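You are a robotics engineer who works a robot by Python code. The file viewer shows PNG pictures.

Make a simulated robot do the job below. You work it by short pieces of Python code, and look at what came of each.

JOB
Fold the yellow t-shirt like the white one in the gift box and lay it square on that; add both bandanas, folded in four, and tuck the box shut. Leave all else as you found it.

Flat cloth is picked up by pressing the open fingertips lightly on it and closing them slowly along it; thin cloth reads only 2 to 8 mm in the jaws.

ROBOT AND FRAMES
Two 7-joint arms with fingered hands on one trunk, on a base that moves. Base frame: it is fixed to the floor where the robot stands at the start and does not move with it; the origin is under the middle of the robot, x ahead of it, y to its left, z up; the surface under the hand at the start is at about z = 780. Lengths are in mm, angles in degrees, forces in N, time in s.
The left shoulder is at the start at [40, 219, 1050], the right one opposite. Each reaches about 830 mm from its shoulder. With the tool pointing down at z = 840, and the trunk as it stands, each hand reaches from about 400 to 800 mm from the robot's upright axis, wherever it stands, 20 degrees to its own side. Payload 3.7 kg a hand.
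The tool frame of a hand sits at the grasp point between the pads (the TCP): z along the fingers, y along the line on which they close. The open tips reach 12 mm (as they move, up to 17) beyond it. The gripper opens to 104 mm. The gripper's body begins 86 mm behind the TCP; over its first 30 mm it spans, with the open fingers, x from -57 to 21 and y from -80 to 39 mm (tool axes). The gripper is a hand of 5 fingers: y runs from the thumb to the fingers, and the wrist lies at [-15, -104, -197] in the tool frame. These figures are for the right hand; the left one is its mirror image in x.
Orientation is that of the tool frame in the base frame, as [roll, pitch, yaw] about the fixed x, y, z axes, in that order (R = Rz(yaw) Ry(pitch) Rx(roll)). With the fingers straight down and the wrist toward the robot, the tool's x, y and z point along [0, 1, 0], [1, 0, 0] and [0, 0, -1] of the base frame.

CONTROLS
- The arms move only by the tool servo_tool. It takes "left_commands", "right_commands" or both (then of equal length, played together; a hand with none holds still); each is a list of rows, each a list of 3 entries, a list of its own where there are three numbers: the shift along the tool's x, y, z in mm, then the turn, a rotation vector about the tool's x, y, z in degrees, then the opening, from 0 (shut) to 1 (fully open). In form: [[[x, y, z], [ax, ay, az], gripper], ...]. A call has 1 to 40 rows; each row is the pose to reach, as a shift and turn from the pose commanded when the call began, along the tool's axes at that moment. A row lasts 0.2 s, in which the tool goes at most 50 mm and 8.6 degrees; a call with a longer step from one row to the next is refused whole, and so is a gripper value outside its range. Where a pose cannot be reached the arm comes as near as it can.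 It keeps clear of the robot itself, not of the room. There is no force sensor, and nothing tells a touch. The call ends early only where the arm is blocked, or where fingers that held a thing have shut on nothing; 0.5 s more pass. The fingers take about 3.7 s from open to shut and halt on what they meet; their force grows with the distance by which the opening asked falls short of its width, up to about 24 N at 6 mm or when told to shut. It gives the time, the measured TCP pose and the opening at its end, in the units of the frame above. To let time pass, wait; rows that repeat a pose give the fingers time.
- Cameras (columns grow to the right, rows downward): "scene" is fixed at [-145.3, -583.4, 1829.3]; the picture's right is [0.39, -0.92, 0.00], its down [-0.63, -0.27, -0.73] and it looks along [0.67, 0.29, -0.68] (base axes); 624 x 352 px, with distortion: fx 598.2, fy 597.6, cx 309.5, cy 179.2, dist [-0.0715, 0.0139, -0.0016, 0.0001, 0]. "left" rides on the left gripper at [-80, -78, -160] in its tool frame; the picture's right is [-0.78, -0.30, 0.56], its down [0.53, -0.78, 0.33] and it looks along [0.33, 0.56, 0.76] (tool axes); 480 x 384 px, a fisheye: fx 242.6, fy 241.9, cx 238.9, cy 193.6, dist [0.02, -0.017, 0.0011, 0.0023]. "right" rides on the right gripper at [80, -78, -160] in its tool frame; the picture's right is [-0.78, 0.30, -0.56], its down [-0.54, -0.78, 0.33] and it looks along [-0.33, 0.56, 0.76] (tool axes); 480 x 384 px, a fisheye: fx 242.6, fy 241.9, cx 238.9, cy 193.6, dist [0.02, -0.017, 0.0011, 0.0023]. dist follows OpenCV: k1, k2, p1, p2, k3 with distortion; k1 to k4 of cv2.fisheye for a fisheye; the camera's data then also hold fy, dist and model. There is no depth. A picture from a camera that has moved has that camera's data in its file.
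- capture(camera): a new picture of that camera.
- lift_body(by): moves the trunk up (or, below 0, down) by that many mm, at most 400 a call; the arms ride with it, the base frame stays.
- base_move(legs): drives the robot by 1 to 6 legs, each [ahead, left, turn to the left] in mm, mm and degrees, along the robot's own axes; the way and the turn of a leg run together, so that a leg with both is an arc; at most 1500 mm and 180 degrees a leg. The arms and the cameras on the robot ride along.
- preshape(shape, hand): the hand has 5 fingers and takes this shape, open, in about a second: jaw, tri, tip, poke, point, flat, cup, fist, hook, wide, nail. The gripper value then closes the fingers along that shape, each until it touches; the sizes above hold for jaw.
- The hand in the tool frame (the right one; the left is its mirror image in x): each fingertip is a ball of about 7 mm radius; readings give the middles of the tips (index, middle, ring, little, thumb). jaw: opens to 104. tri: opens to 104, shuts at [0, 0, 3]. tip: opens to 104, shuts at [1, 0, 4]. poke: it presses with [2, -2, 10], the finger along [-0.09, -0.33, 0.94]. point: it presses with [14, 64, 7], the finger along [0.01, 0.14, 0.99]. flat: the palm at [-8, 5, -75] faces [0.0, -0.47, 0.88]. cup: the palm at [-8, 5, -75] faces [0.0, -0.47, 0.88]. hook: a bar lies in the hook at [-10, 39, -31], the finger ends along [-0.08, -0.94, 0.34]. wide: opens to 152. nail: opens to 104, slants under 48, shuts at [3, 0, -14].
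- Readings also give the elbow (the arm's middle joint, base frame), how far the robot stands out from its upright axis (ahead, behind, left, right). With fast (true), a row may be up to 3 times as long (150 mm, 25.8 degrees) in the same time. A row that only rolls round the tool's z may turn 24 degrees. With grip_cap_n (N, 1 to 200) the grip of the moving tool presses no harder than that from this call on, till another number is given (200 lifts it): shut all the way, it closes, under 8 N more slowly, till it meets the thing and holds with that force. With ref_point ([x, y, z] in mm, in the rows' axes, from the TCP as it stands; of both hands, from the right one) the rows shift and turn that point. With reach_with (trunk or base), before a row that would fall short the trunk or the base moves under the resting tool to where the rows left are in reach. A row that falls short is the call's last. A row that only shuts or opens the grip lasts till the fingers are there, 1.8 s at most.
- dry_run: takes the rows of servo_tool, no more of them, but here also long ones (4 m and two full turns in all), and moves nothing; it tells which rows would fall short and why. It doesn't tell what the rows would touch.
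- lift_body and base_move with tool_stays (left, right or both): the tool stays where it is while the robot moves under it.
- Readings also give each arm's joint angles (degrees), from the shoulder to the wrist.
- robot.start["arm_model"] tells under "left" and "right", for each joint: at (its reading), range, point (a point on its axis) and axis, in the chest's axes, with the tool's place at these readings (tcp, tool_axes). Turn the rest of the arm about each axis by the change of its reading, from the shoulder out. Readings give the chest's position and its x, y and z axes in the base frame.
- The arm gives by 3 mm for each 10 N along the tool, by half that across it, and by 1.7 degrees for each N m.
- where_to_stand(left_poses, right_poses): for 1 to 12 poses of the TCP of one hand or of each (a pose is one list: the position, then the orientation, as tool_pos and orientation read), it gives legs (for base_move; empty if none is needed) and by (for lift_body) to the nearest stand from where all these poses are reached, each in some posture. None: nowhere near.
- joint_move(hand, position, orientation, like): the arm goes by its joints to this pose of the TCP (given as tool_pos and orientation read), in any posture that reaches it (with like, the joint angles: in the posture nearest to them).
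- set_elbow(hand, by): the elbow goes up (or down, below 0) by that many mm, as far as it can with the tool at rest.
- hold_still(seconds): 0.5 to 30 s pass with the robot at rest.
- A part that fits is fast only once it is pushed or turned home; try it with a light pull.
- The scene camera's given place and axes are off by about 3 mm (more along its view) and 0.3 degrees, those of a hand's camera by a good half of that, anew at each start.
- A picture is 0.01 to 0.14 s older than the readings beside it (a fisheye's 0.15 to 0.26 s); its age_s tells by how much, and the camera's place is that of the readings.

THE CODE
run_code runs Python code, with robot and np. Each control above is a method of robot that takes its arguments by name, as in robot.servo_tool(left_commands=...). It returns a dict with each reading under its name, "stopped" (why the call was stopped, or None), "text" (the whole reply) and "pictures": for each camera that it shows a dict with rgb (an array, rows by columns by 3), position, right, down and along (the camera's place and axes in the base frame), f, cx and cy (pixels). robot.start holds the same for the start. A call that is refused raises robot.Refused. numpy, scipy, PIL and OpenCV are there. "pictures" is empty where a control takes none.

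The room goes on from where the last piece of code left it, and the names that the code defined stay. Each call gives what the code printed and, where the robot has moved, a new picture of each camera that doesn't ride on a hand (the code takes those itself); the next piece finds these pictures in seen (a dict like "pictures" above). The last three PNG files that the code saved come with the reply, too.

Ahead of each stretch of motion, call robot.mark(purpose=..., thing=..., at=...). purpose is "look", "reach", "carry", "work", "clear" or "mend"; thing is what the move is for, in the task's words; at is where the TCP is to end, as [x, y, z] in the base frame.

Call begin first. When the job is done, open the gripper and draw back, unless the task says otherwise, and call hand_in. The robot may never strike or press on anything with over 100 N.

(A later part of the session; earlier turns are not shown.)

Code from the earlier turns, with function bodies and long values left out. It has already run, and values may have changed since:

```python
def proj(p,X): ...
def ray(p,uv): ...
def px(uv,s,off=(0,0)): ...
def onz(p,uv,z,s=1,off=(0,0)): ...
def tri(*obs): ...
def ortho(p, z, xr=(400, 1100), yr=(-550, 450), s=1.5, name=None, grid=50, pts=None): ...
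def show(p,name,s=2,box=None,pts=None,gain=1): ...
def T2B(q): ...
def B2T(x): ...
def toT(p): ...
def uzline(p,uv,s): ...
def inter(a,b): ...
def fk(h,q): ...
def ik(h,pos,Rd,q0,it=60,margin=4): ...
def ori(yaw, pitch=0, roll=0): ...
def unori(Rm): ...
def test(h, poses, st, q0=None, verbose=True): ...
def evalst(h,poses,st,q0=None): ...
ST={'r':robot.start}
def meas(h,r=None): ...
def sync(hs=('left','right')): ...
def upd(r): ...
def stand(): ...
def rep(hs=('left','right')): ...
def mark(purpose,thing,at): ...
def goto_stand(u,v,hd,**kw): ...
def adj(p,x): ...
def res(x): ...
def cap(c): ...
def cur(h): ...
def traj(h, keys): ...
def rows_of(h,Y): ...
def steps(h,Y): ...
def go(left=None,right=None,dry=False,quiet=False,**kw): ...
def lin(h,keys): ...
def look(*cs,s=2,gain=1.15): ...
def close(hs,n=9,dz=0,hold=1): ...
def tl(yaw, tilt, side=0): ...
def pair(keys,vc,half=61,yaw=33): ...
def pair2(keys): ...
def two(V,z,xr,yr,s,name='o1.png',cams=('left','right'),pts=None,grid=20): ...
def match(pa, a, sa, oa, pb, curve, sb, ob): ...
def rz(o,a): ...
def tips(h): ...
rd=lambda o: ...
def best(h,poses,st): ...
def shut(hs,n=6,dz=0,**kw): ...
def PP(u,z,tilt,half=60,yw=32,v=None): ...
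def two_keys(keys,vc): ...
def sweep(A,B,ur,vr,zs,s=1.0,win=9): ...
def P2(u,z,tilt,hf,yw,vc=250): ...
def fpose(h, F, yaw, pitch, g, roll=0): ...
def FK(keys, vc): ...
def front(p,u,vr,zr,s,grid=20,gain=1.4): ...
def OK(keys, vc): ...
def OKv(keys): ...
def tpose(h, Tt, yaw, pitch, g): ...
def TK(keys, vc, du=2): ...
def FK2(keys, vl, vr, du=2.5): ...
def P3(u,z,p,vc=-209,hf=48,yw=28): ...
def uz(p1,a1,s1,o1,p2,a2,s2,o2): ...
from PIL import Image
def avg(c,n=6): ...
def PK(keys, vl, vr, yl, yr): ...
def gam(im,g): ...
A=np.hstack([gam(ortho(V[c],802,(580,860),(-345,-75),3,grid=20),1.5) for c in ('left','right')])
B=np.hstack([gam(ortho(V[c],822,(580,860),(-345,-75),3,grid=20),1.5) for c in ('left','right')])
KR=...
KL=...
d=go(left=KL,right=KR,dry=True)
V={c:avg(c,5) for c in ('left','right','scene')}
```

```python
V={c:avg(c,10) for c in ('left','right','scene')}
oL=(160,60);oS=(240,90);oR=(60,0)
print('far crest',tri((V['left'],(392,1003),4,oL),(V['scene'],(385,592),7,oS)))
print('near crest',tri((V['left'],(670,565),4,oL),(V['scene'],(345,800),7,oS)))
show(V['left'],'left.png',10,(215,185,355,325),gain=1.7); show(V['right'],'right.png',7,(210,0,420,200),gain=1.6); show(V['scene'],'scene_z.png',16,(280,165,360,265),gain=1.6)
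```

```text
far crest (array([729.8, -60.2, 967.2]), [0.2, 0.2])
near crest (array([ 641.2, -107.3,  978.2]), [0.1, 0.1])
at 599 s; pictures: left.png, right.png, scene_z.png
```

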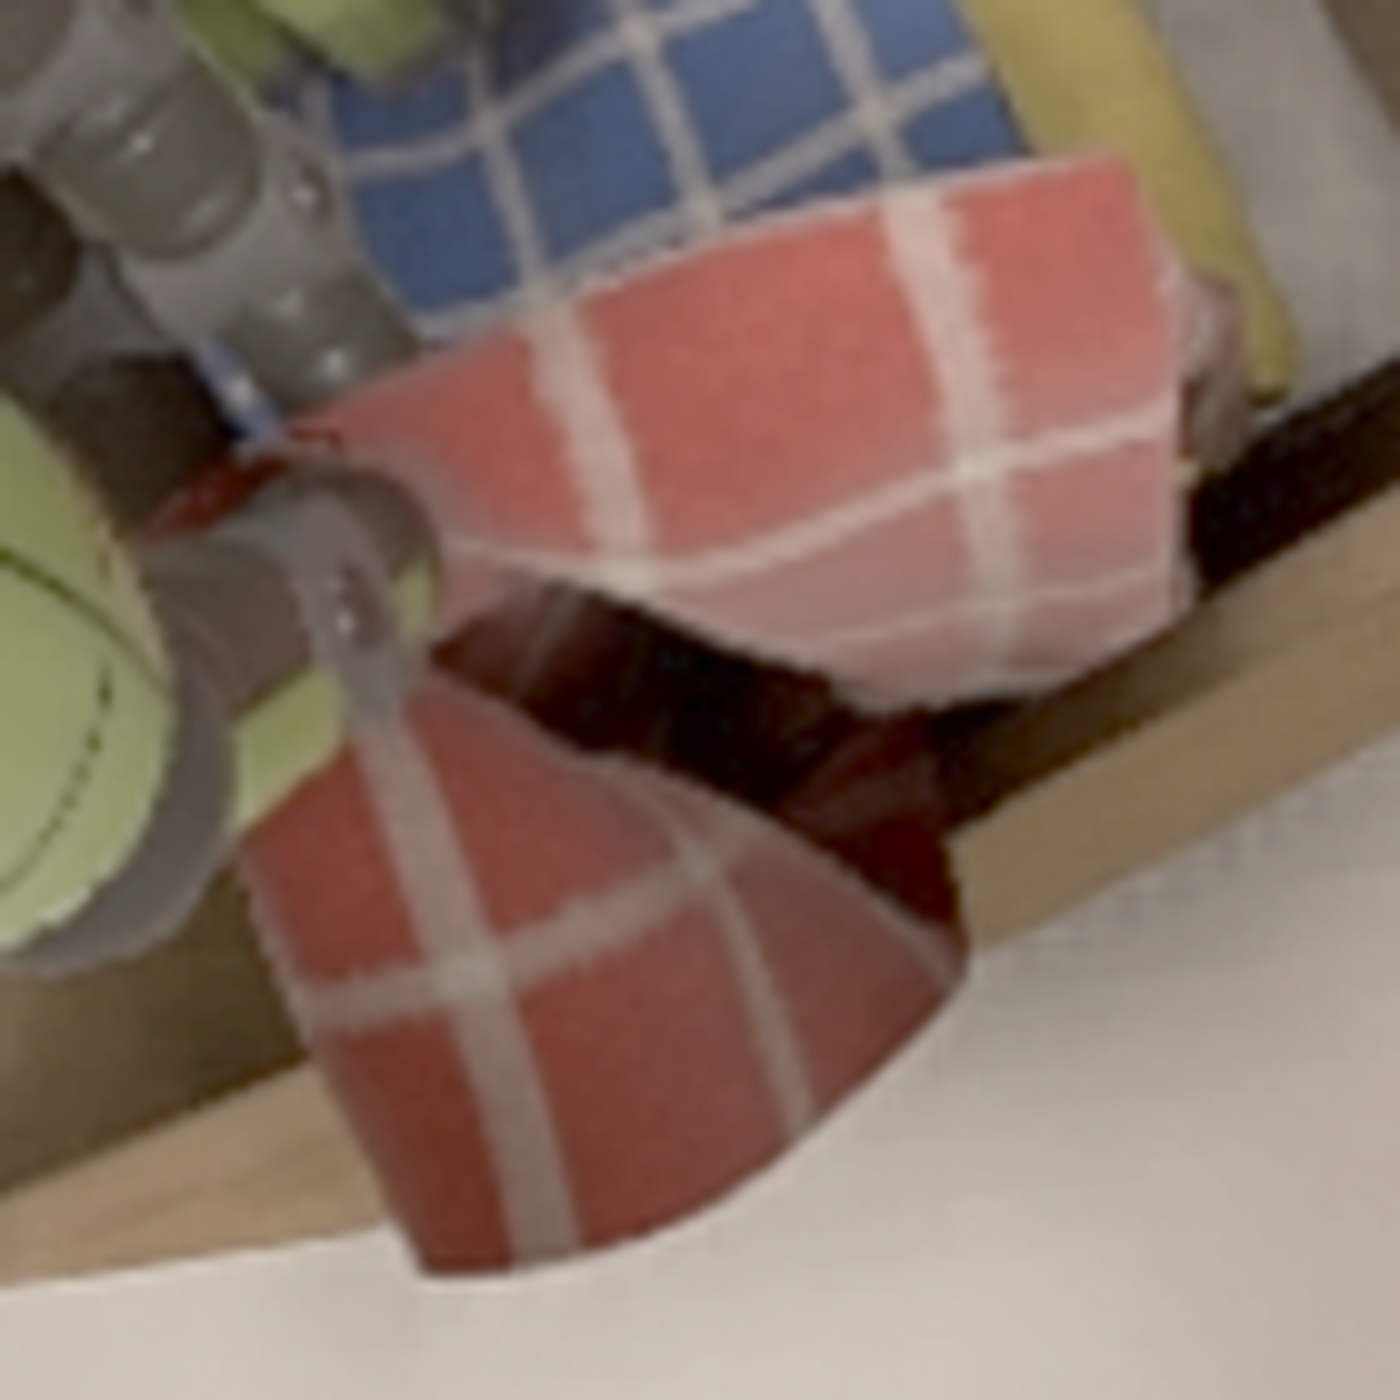

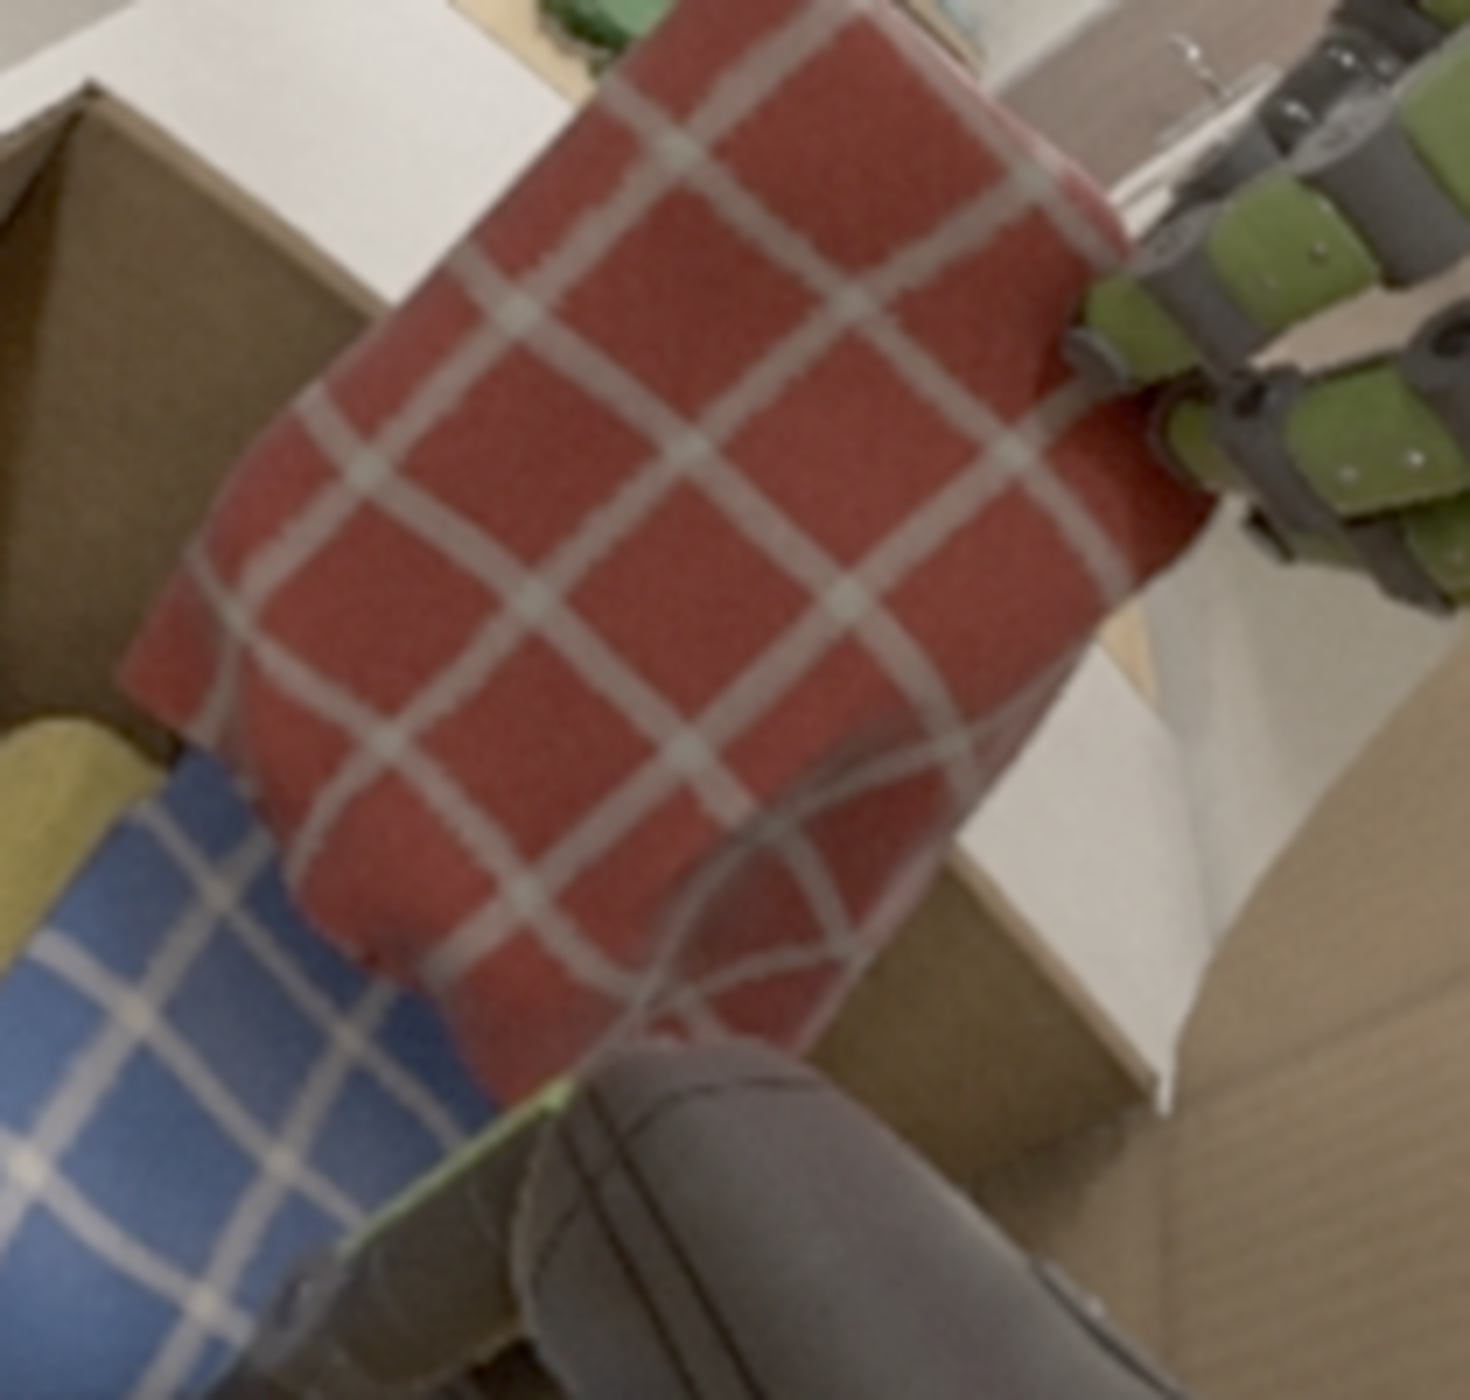

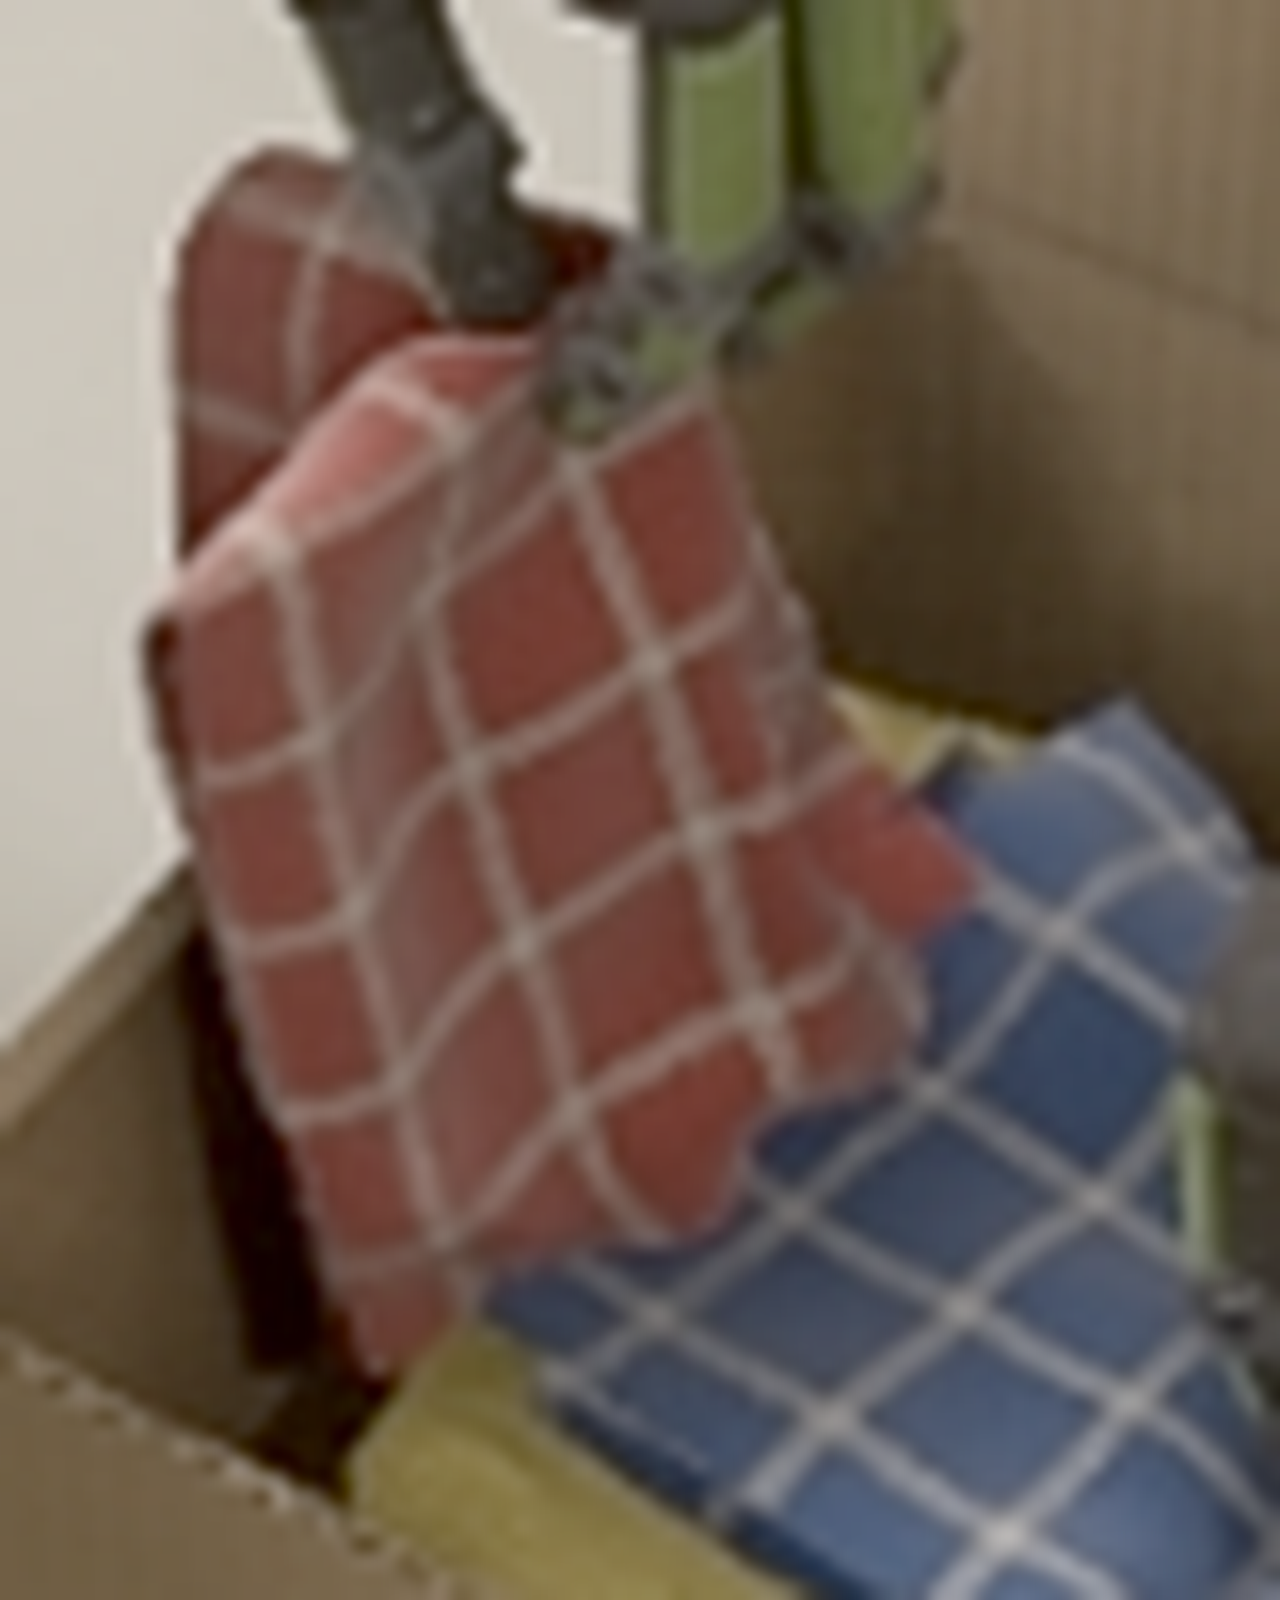

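```python
KR=[(3,[716,-261,843,90,-3,0,.16]),(6,[716,-260,892,90,-3,0,.18]),(9,[710,-297,947,90,0,0,.18]),(15,[690,-395,975,88,5,0,.15])]
c=list(cur('left'))
KL=[(8,c),(13,[713,-138,966,-90,-20,0,0]),(19,[714,-190,925,-90,-40,0,0])]
KL2=KL+[(23,[714,-235,882,-90,-34,0,0]),(27,[714,-260,857,-90,-24,0,0])]
d=go(left=KL2,right=KR,dry=True)
test('left',[k[1] for k in KL2],stand(),ST['r']['left_joint angles'])
```

```text
{'left': (np.float64(17.1), np.float64(4.7)), 'right': (np.float64(25.7), np.float64(1.2))}
every row is in reach
left fingertips at the last pose, as now bent (base frame): [[647.0, -394.0, 850.0], [664.0, -396.0, 850.0], [681.0, -397.0, 854.0], [694.0, -407.0, 865.0], [654.0, -382.0, 859.0]]
right fingertips at the last pose, as now bent (base frame): [[602.0, -503.0, 972.0], [618.0, -507.0, 972.0], [634.0, -516.0, 975.0], [649.0, -518.0, 988.0], [604.0, -519.0, 974.0]]
left [np.float64(712.0), np.float64(-116.00000000000001), np.float64(980.0), np.float64(-89.99999999999999), np.float64(-2.0000000000000027), np.float64(0.0), np.float64(0.0)] err 0.0 [ 102.   31. -102.   86.  118.  -54.  -31.] elbow [ 587.  239. 1204.] wrist [ 727.  -18. 1181.]
left [713, -138, 966, -90, -20, 0, 0] err 0.0 [ 104.   16. -107.   74.  114.  -66.  -25.] elbow [ 596.  153. 1222.] wrist [ 728. -107. 1187.]
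left [714, -190, 925, -90, -40, 0, 0] err 0.0 [  97.  -12. -112.   39.  112.  -84.  -30.] elbow [ 567.    5. 1181.] wrist [ 729. -237. 1143.]
left [714, -235, 882, -90, -34, 0, 0] err 0.0 [ 87. -19. -99.  24.  97. -82. -35.] elbow [ 547.  -30. 1131.] wrist [ 729. -258. 1104.]
left [714, -260, 857, -90, -24, 0, 0] err 0.0 [ 84. -14. -95.  32.  97. -72. -33.] elbow [ 560.   -8. 1116.] wrist [ 729. -245. 1080.]
at 599 s; pictures: scene
```

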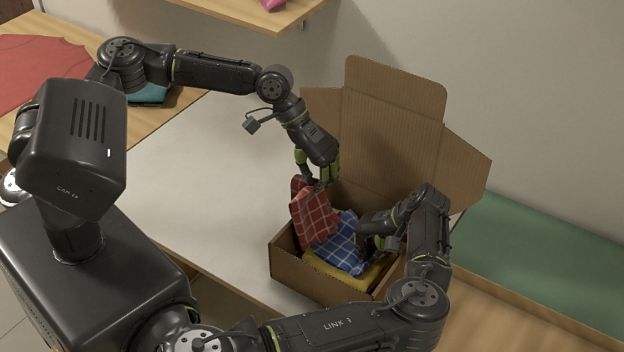

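```python
KL=[(8,c),(13,[713,-138,966,-90,-20,0,0]),(19,[714,-190,925,-90,-37,0,0])]
mark('carry','red bandana',(714,-190,925))
r=go(left=KL,right=KR)
V={c:avg(c,5) for c in ('left','right','scene')}
show(V['left'],'left.png',4,(160,100,480,384),gain=1.4); show(V['right'],'right.png',4,(40,40,360,330),gain=1.5); show(V['scene'],'scene_z.png',9,(255,140,420,310),gain=1.3)
```

```text
t 604.5 stopped None stand [ 201.9  -57.   -12.2 1149.3]
  left [ 714.  -190.   924.6] [-89.8 -37.2   0.3] w 8.2 | meas-cmd [-0.   0.  -0.4] q [  99   -7 -111   47  111  -80  -27] elb [ 577.   26. 1190.]
  right [ 690.6 -394.6  975.4] [87.8  4.8  0.1] w 16.5 | meas-cmd [0.6 0.4 0.4] q [ 90  40 -85  57 129 -88 -82] elb [ 405. -520. 1149.]
  wall 124s
at 605 s; pictures: scene, left.png, right.png, scene_z.png
```

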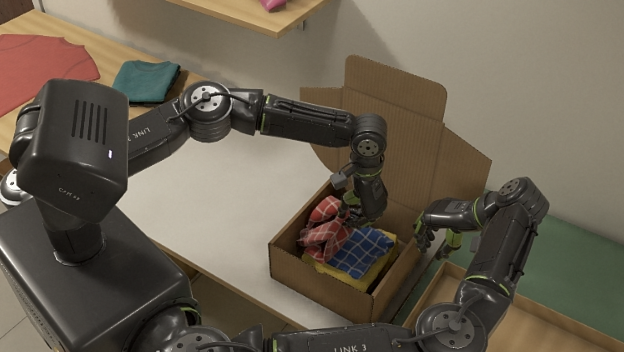

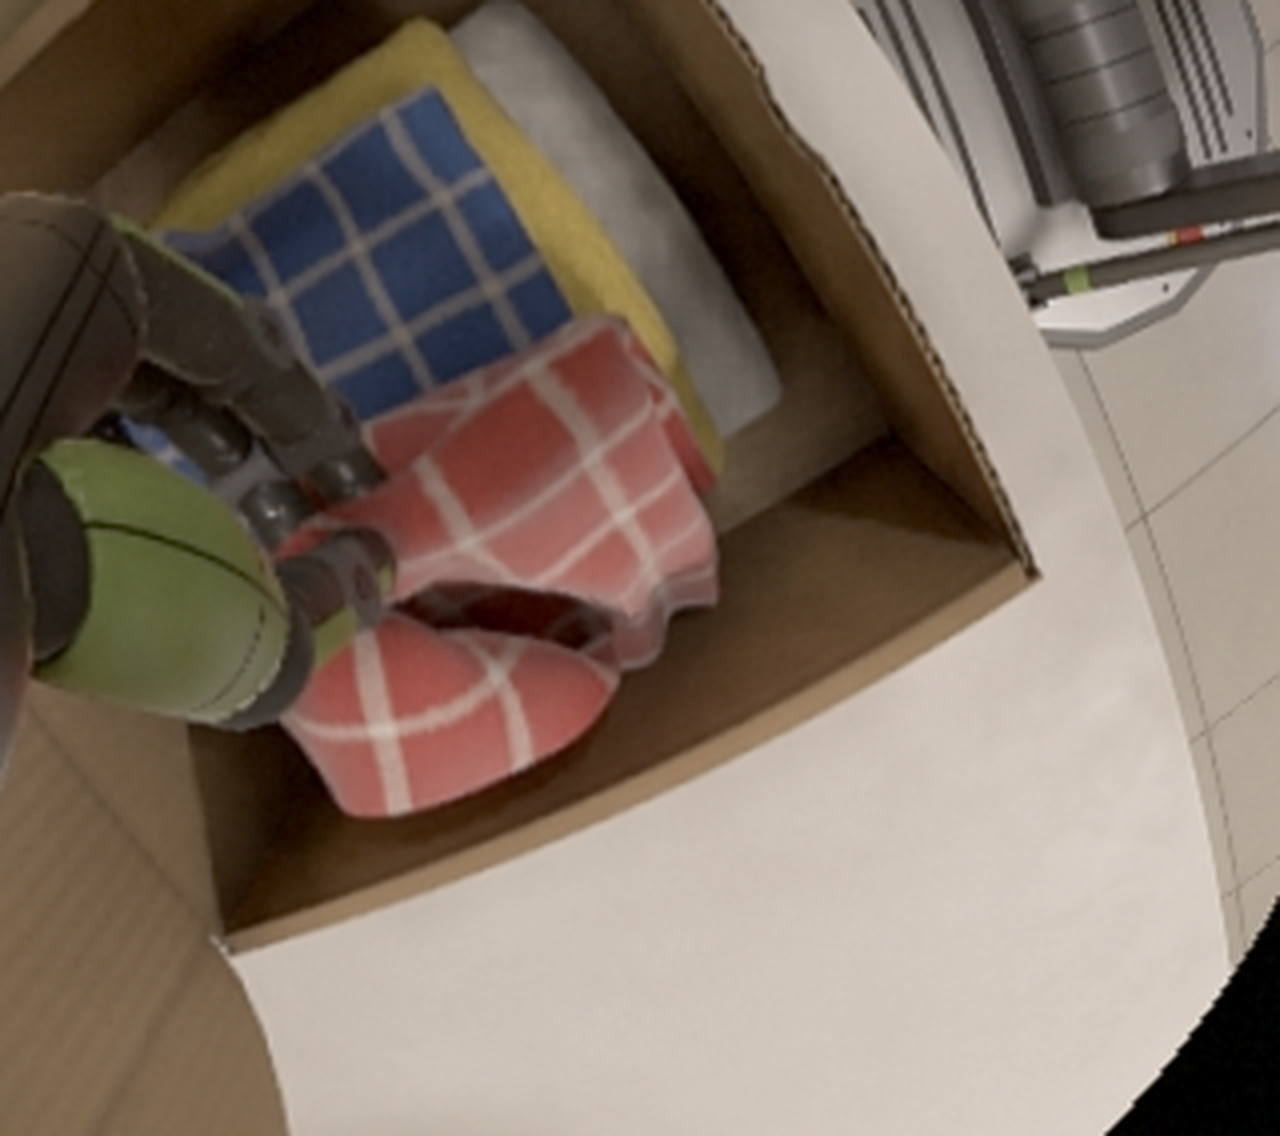

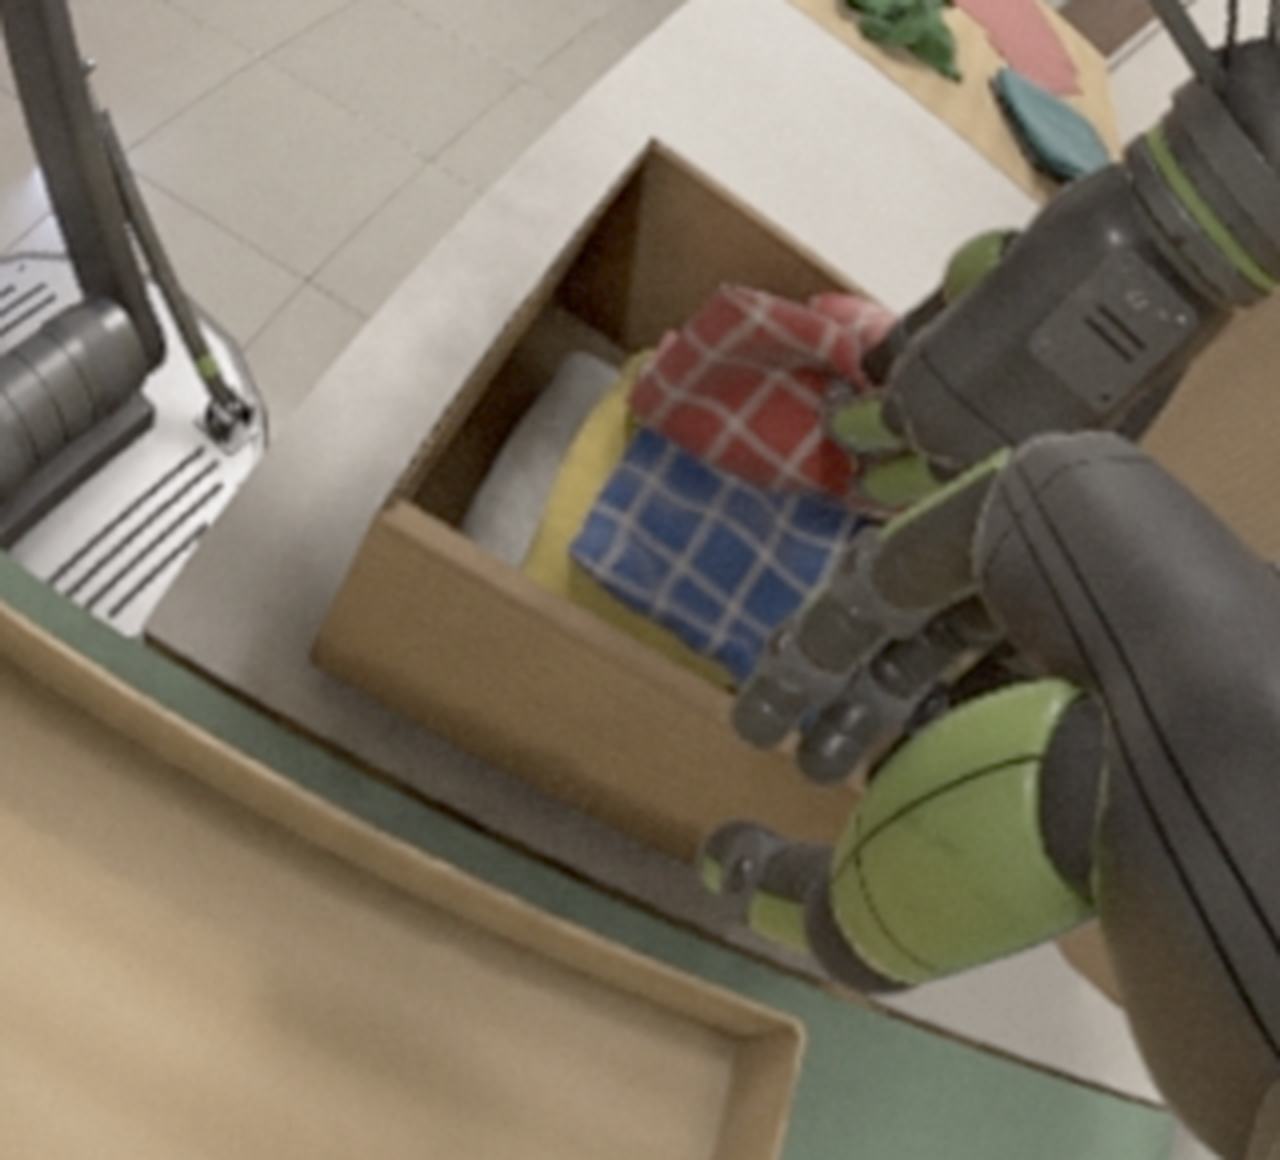

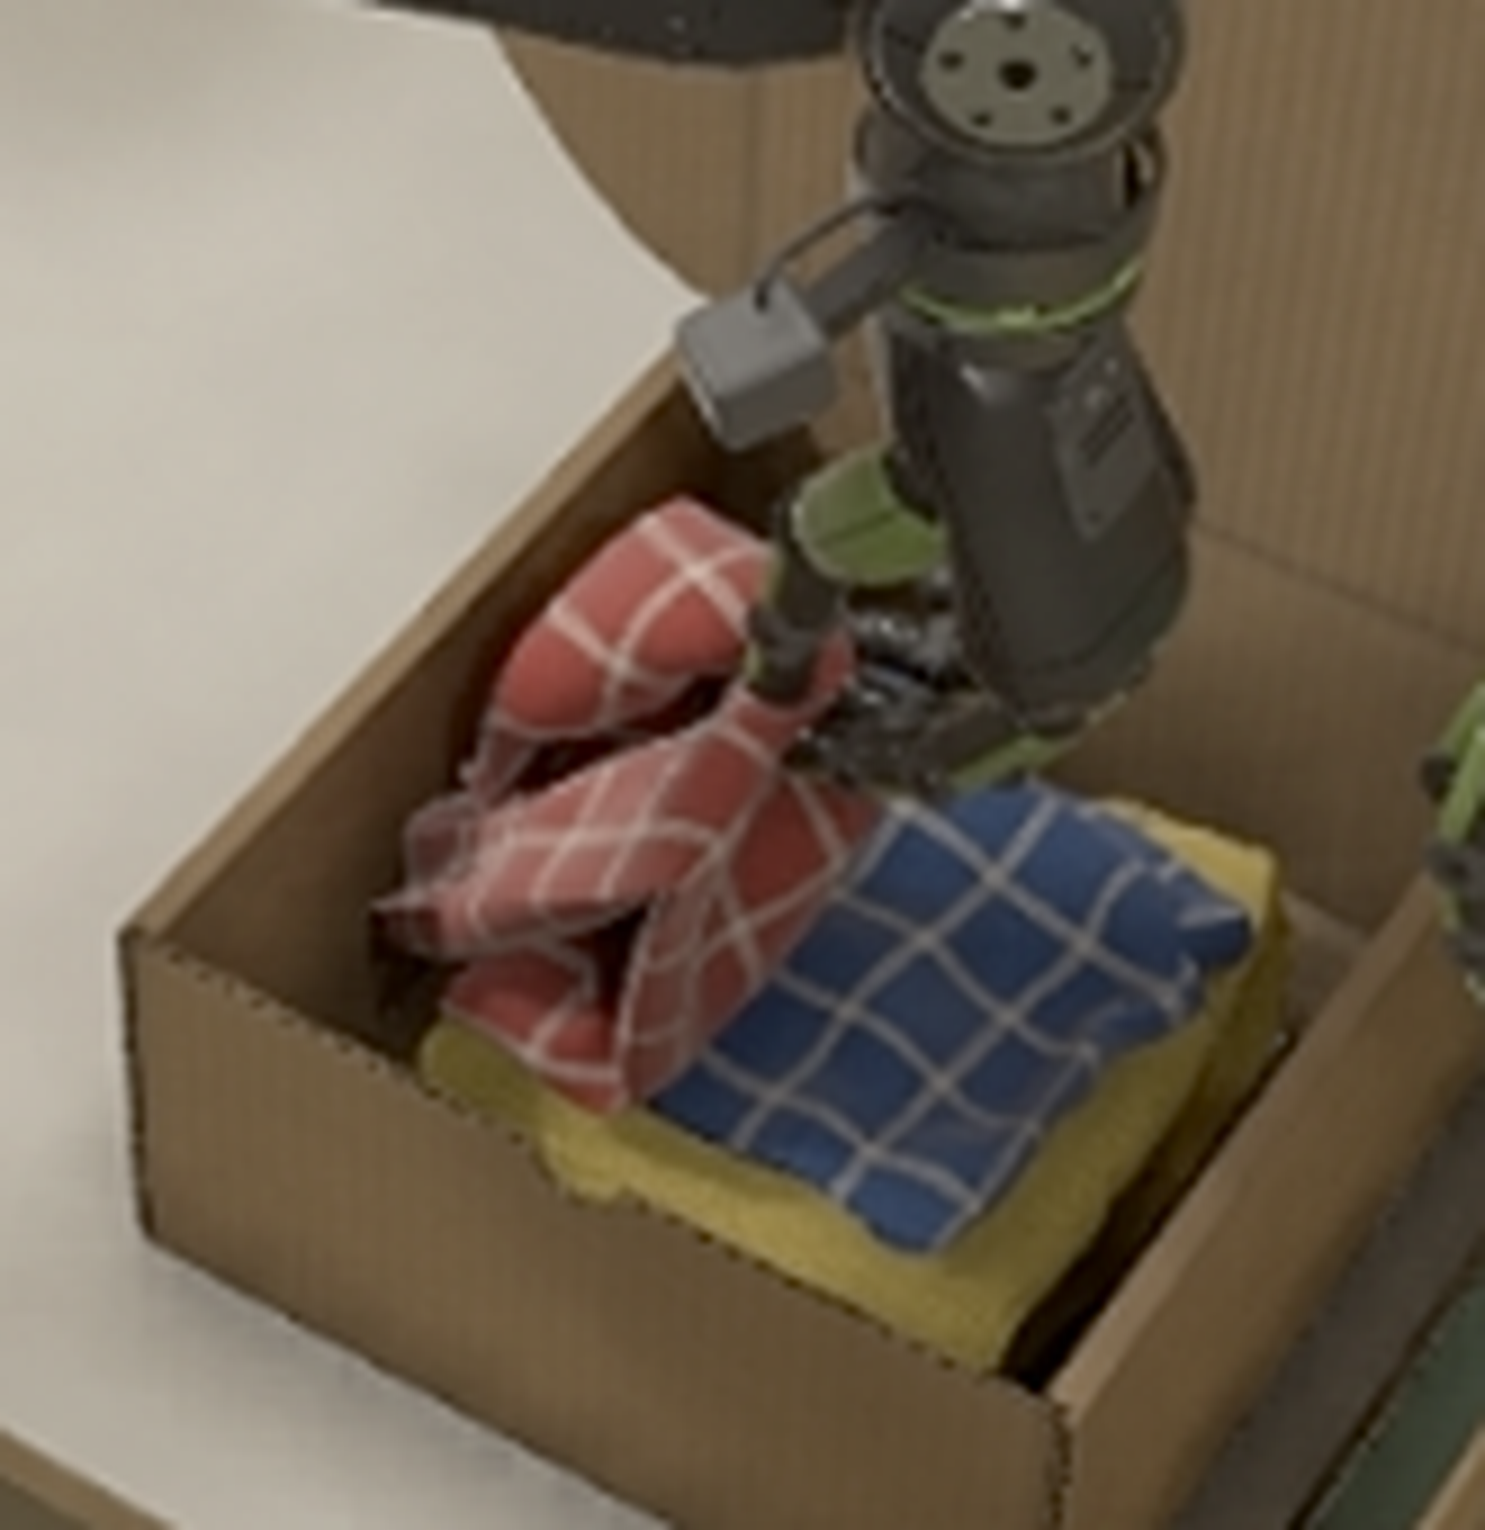

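```python
KL=[(5,[714,-236,884,-90,-33,0,0]),(9,[714,-262,857,-90,-24,0,0])]
mark('carry','red bandana',(714,-262,857))
r=go(left=KL)
V={c:avg(c,5) for c in ('left','right','scene')}
show(V['left'],'left.png',4,(160,100,480,384),gain=1.4); show(V['right'],'right.png',6,(120,60,330,270),gain=1.5); show(V['scene'],'scene_z.png',9,(255,140,420,310),gain=1.3)
```

```text
t 606.6 stopped None stand [ 201.9  -57.   -12.2 1152.6]
  left [ 714.8 -262.2  857.1] [-90.1 -24.   -0.1] w 8.2 | meas-cmd [ 0.8 -0.2  0.1] q [ 83 -12 -94  35  95 -72 -32] elb [ 564.   -3. 1117.]
  wall 51s
at 607 s; pictures: scene, left.png, right.png, scene_z.png
```

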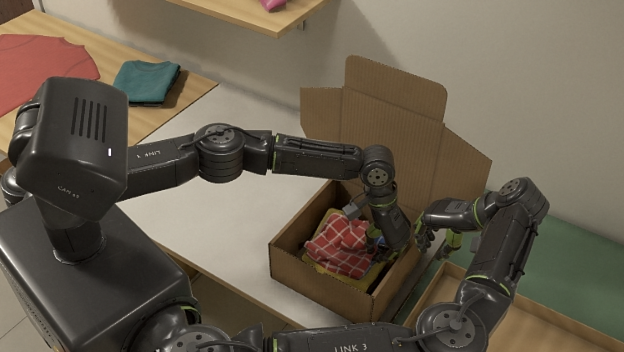

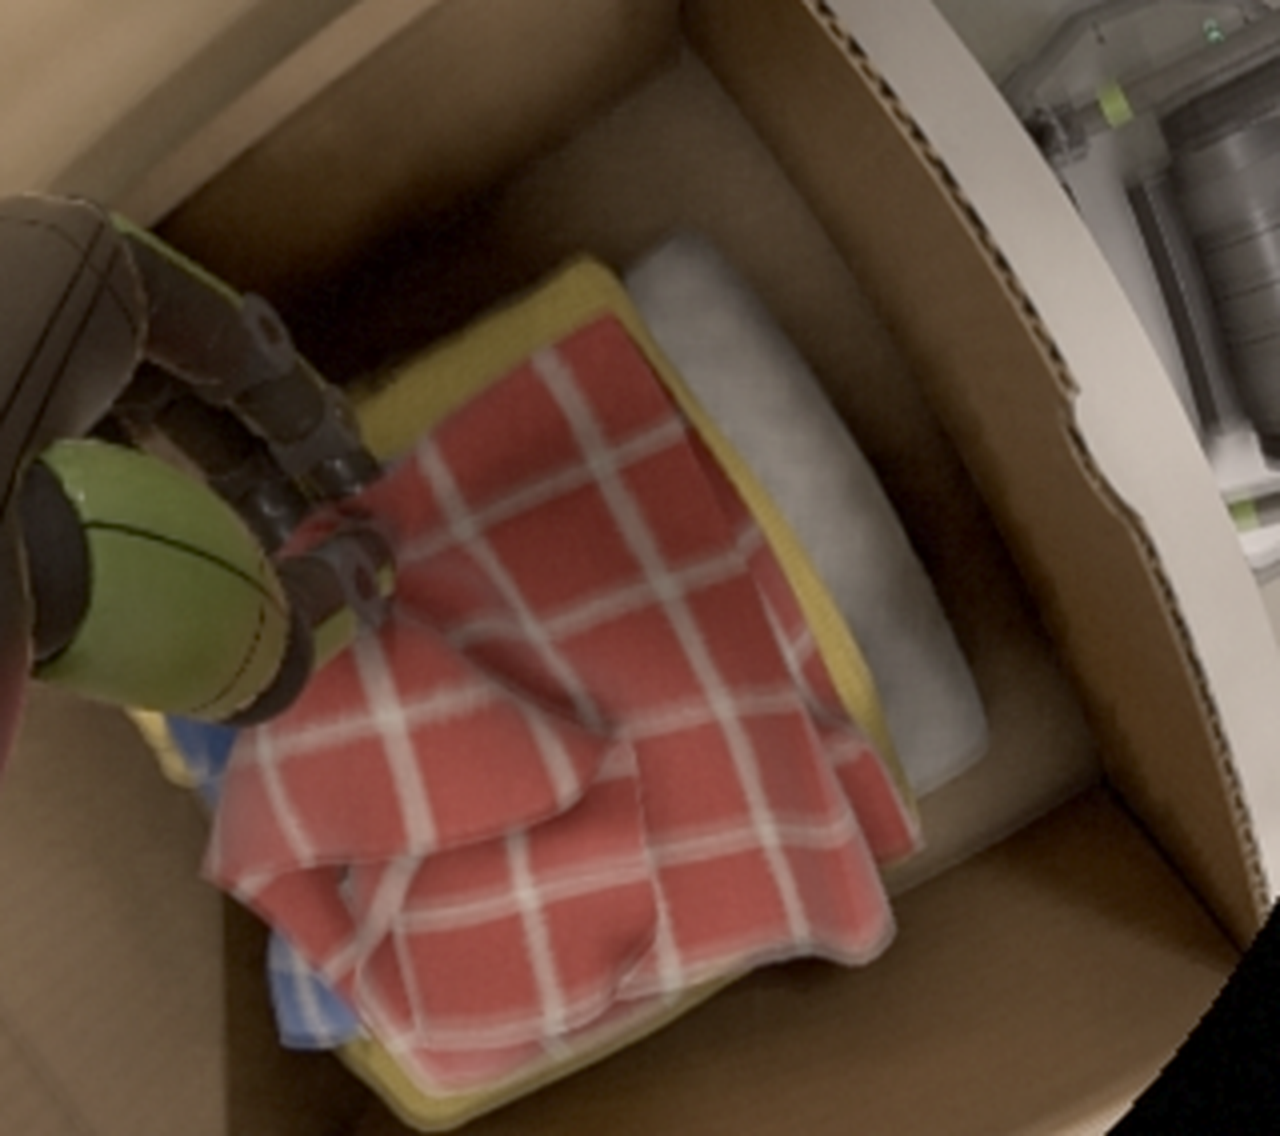

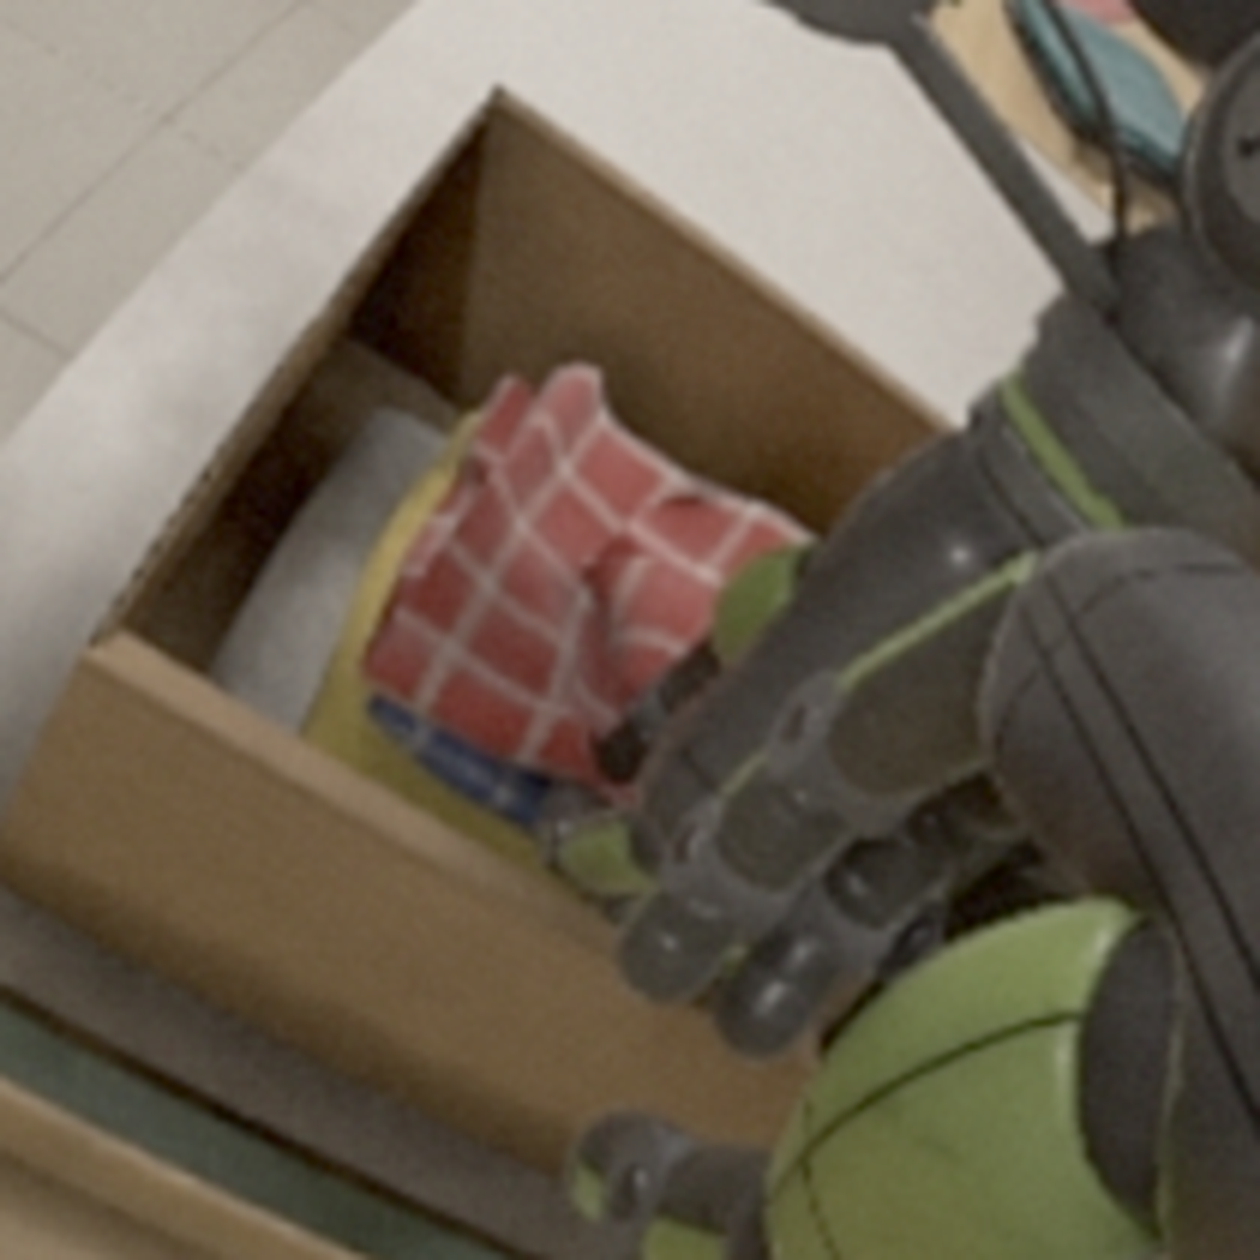

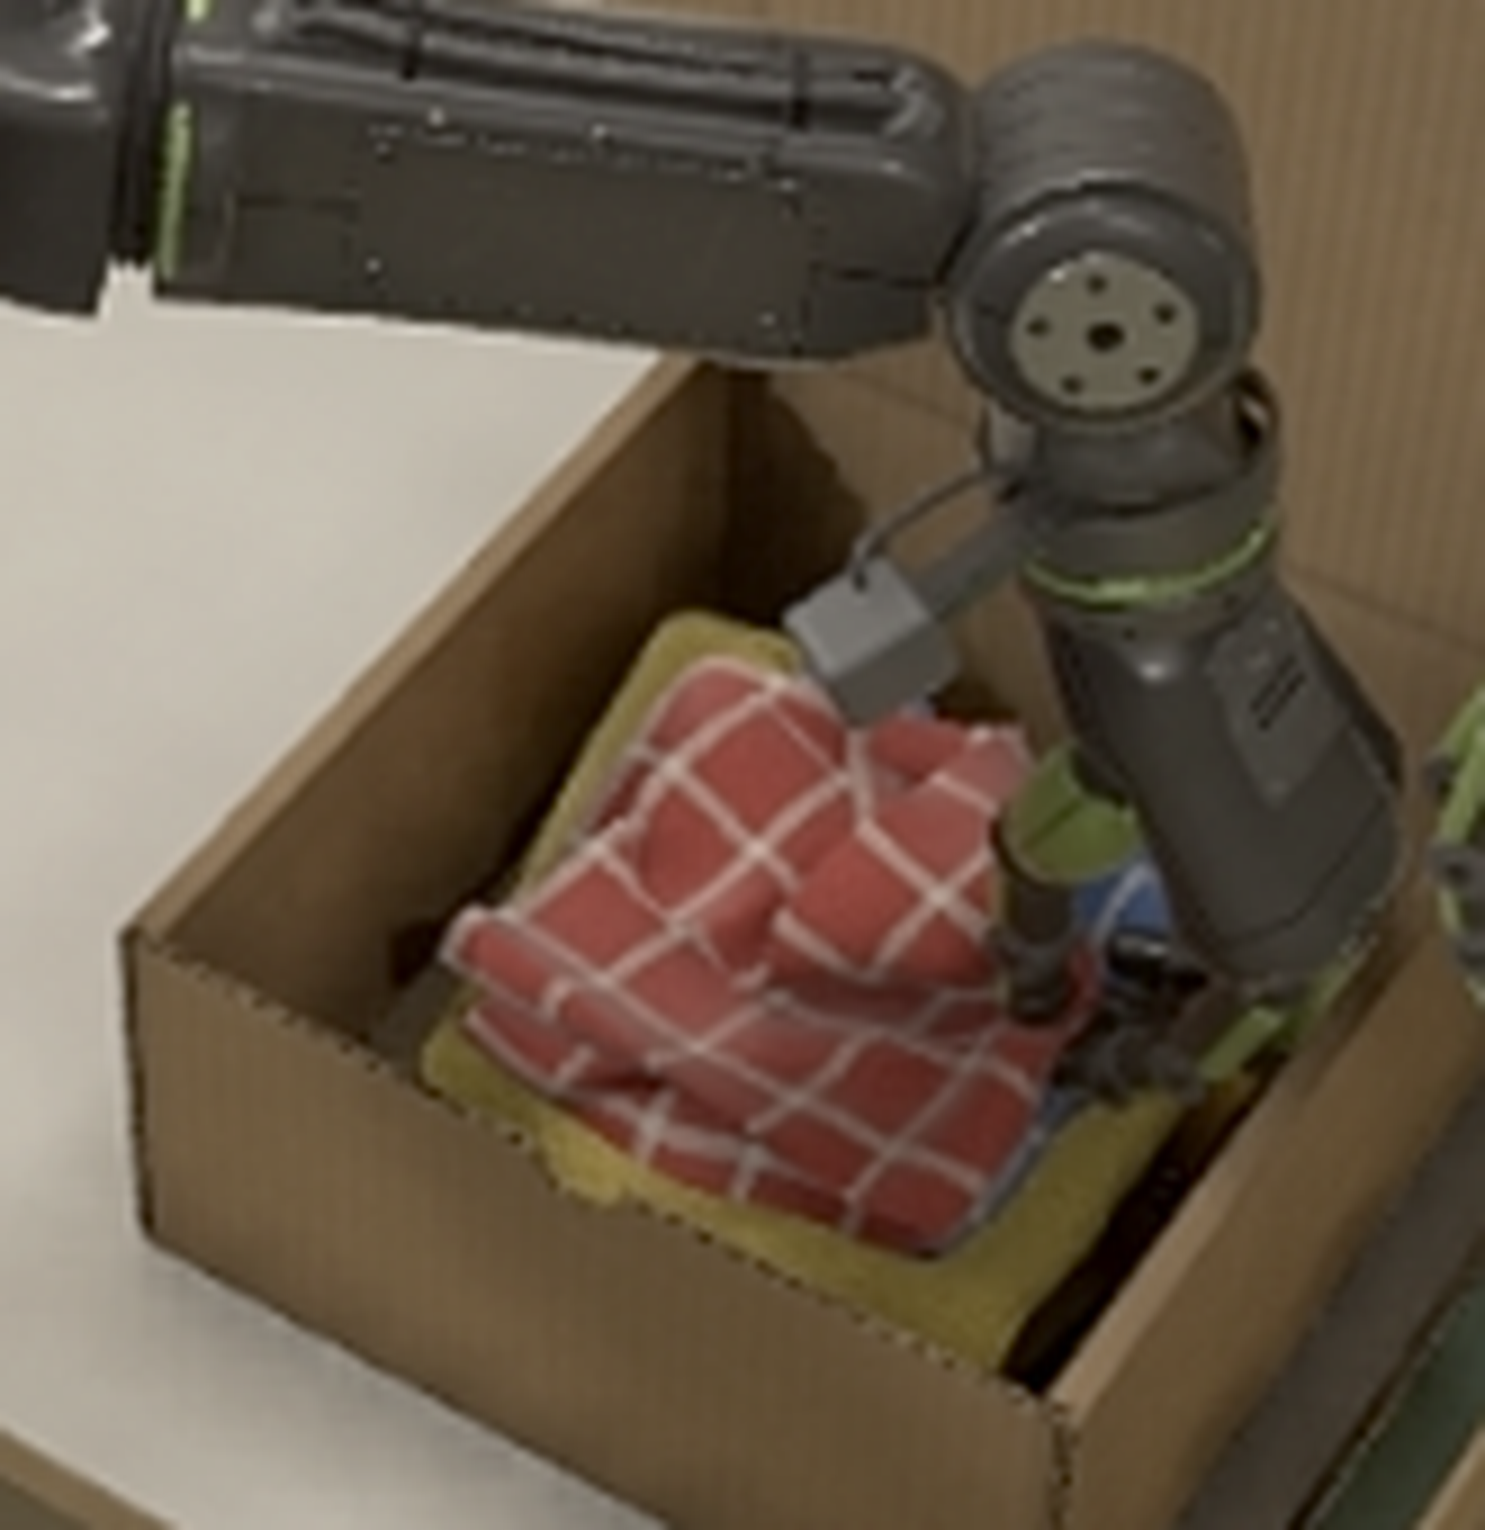

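```python
V={c:avg(c,12) for c in ('left','right','scene')}
show(V['left'],'left.png',9,(195,225,355,384),gain=1.6); show(V['scene'],'scene_z.png',18,(298,200,382,290),gain=1.5)
A=np.hstack([gam(ortho(V[c],858,(610,850),(-310,-95),4,grid=20),1.4) for c in ('left','scene')])
Image.fromarray(A).save('o1.png')
```

```text
at 607 s; pictures: left.png, scene_z.png, o1.png
```

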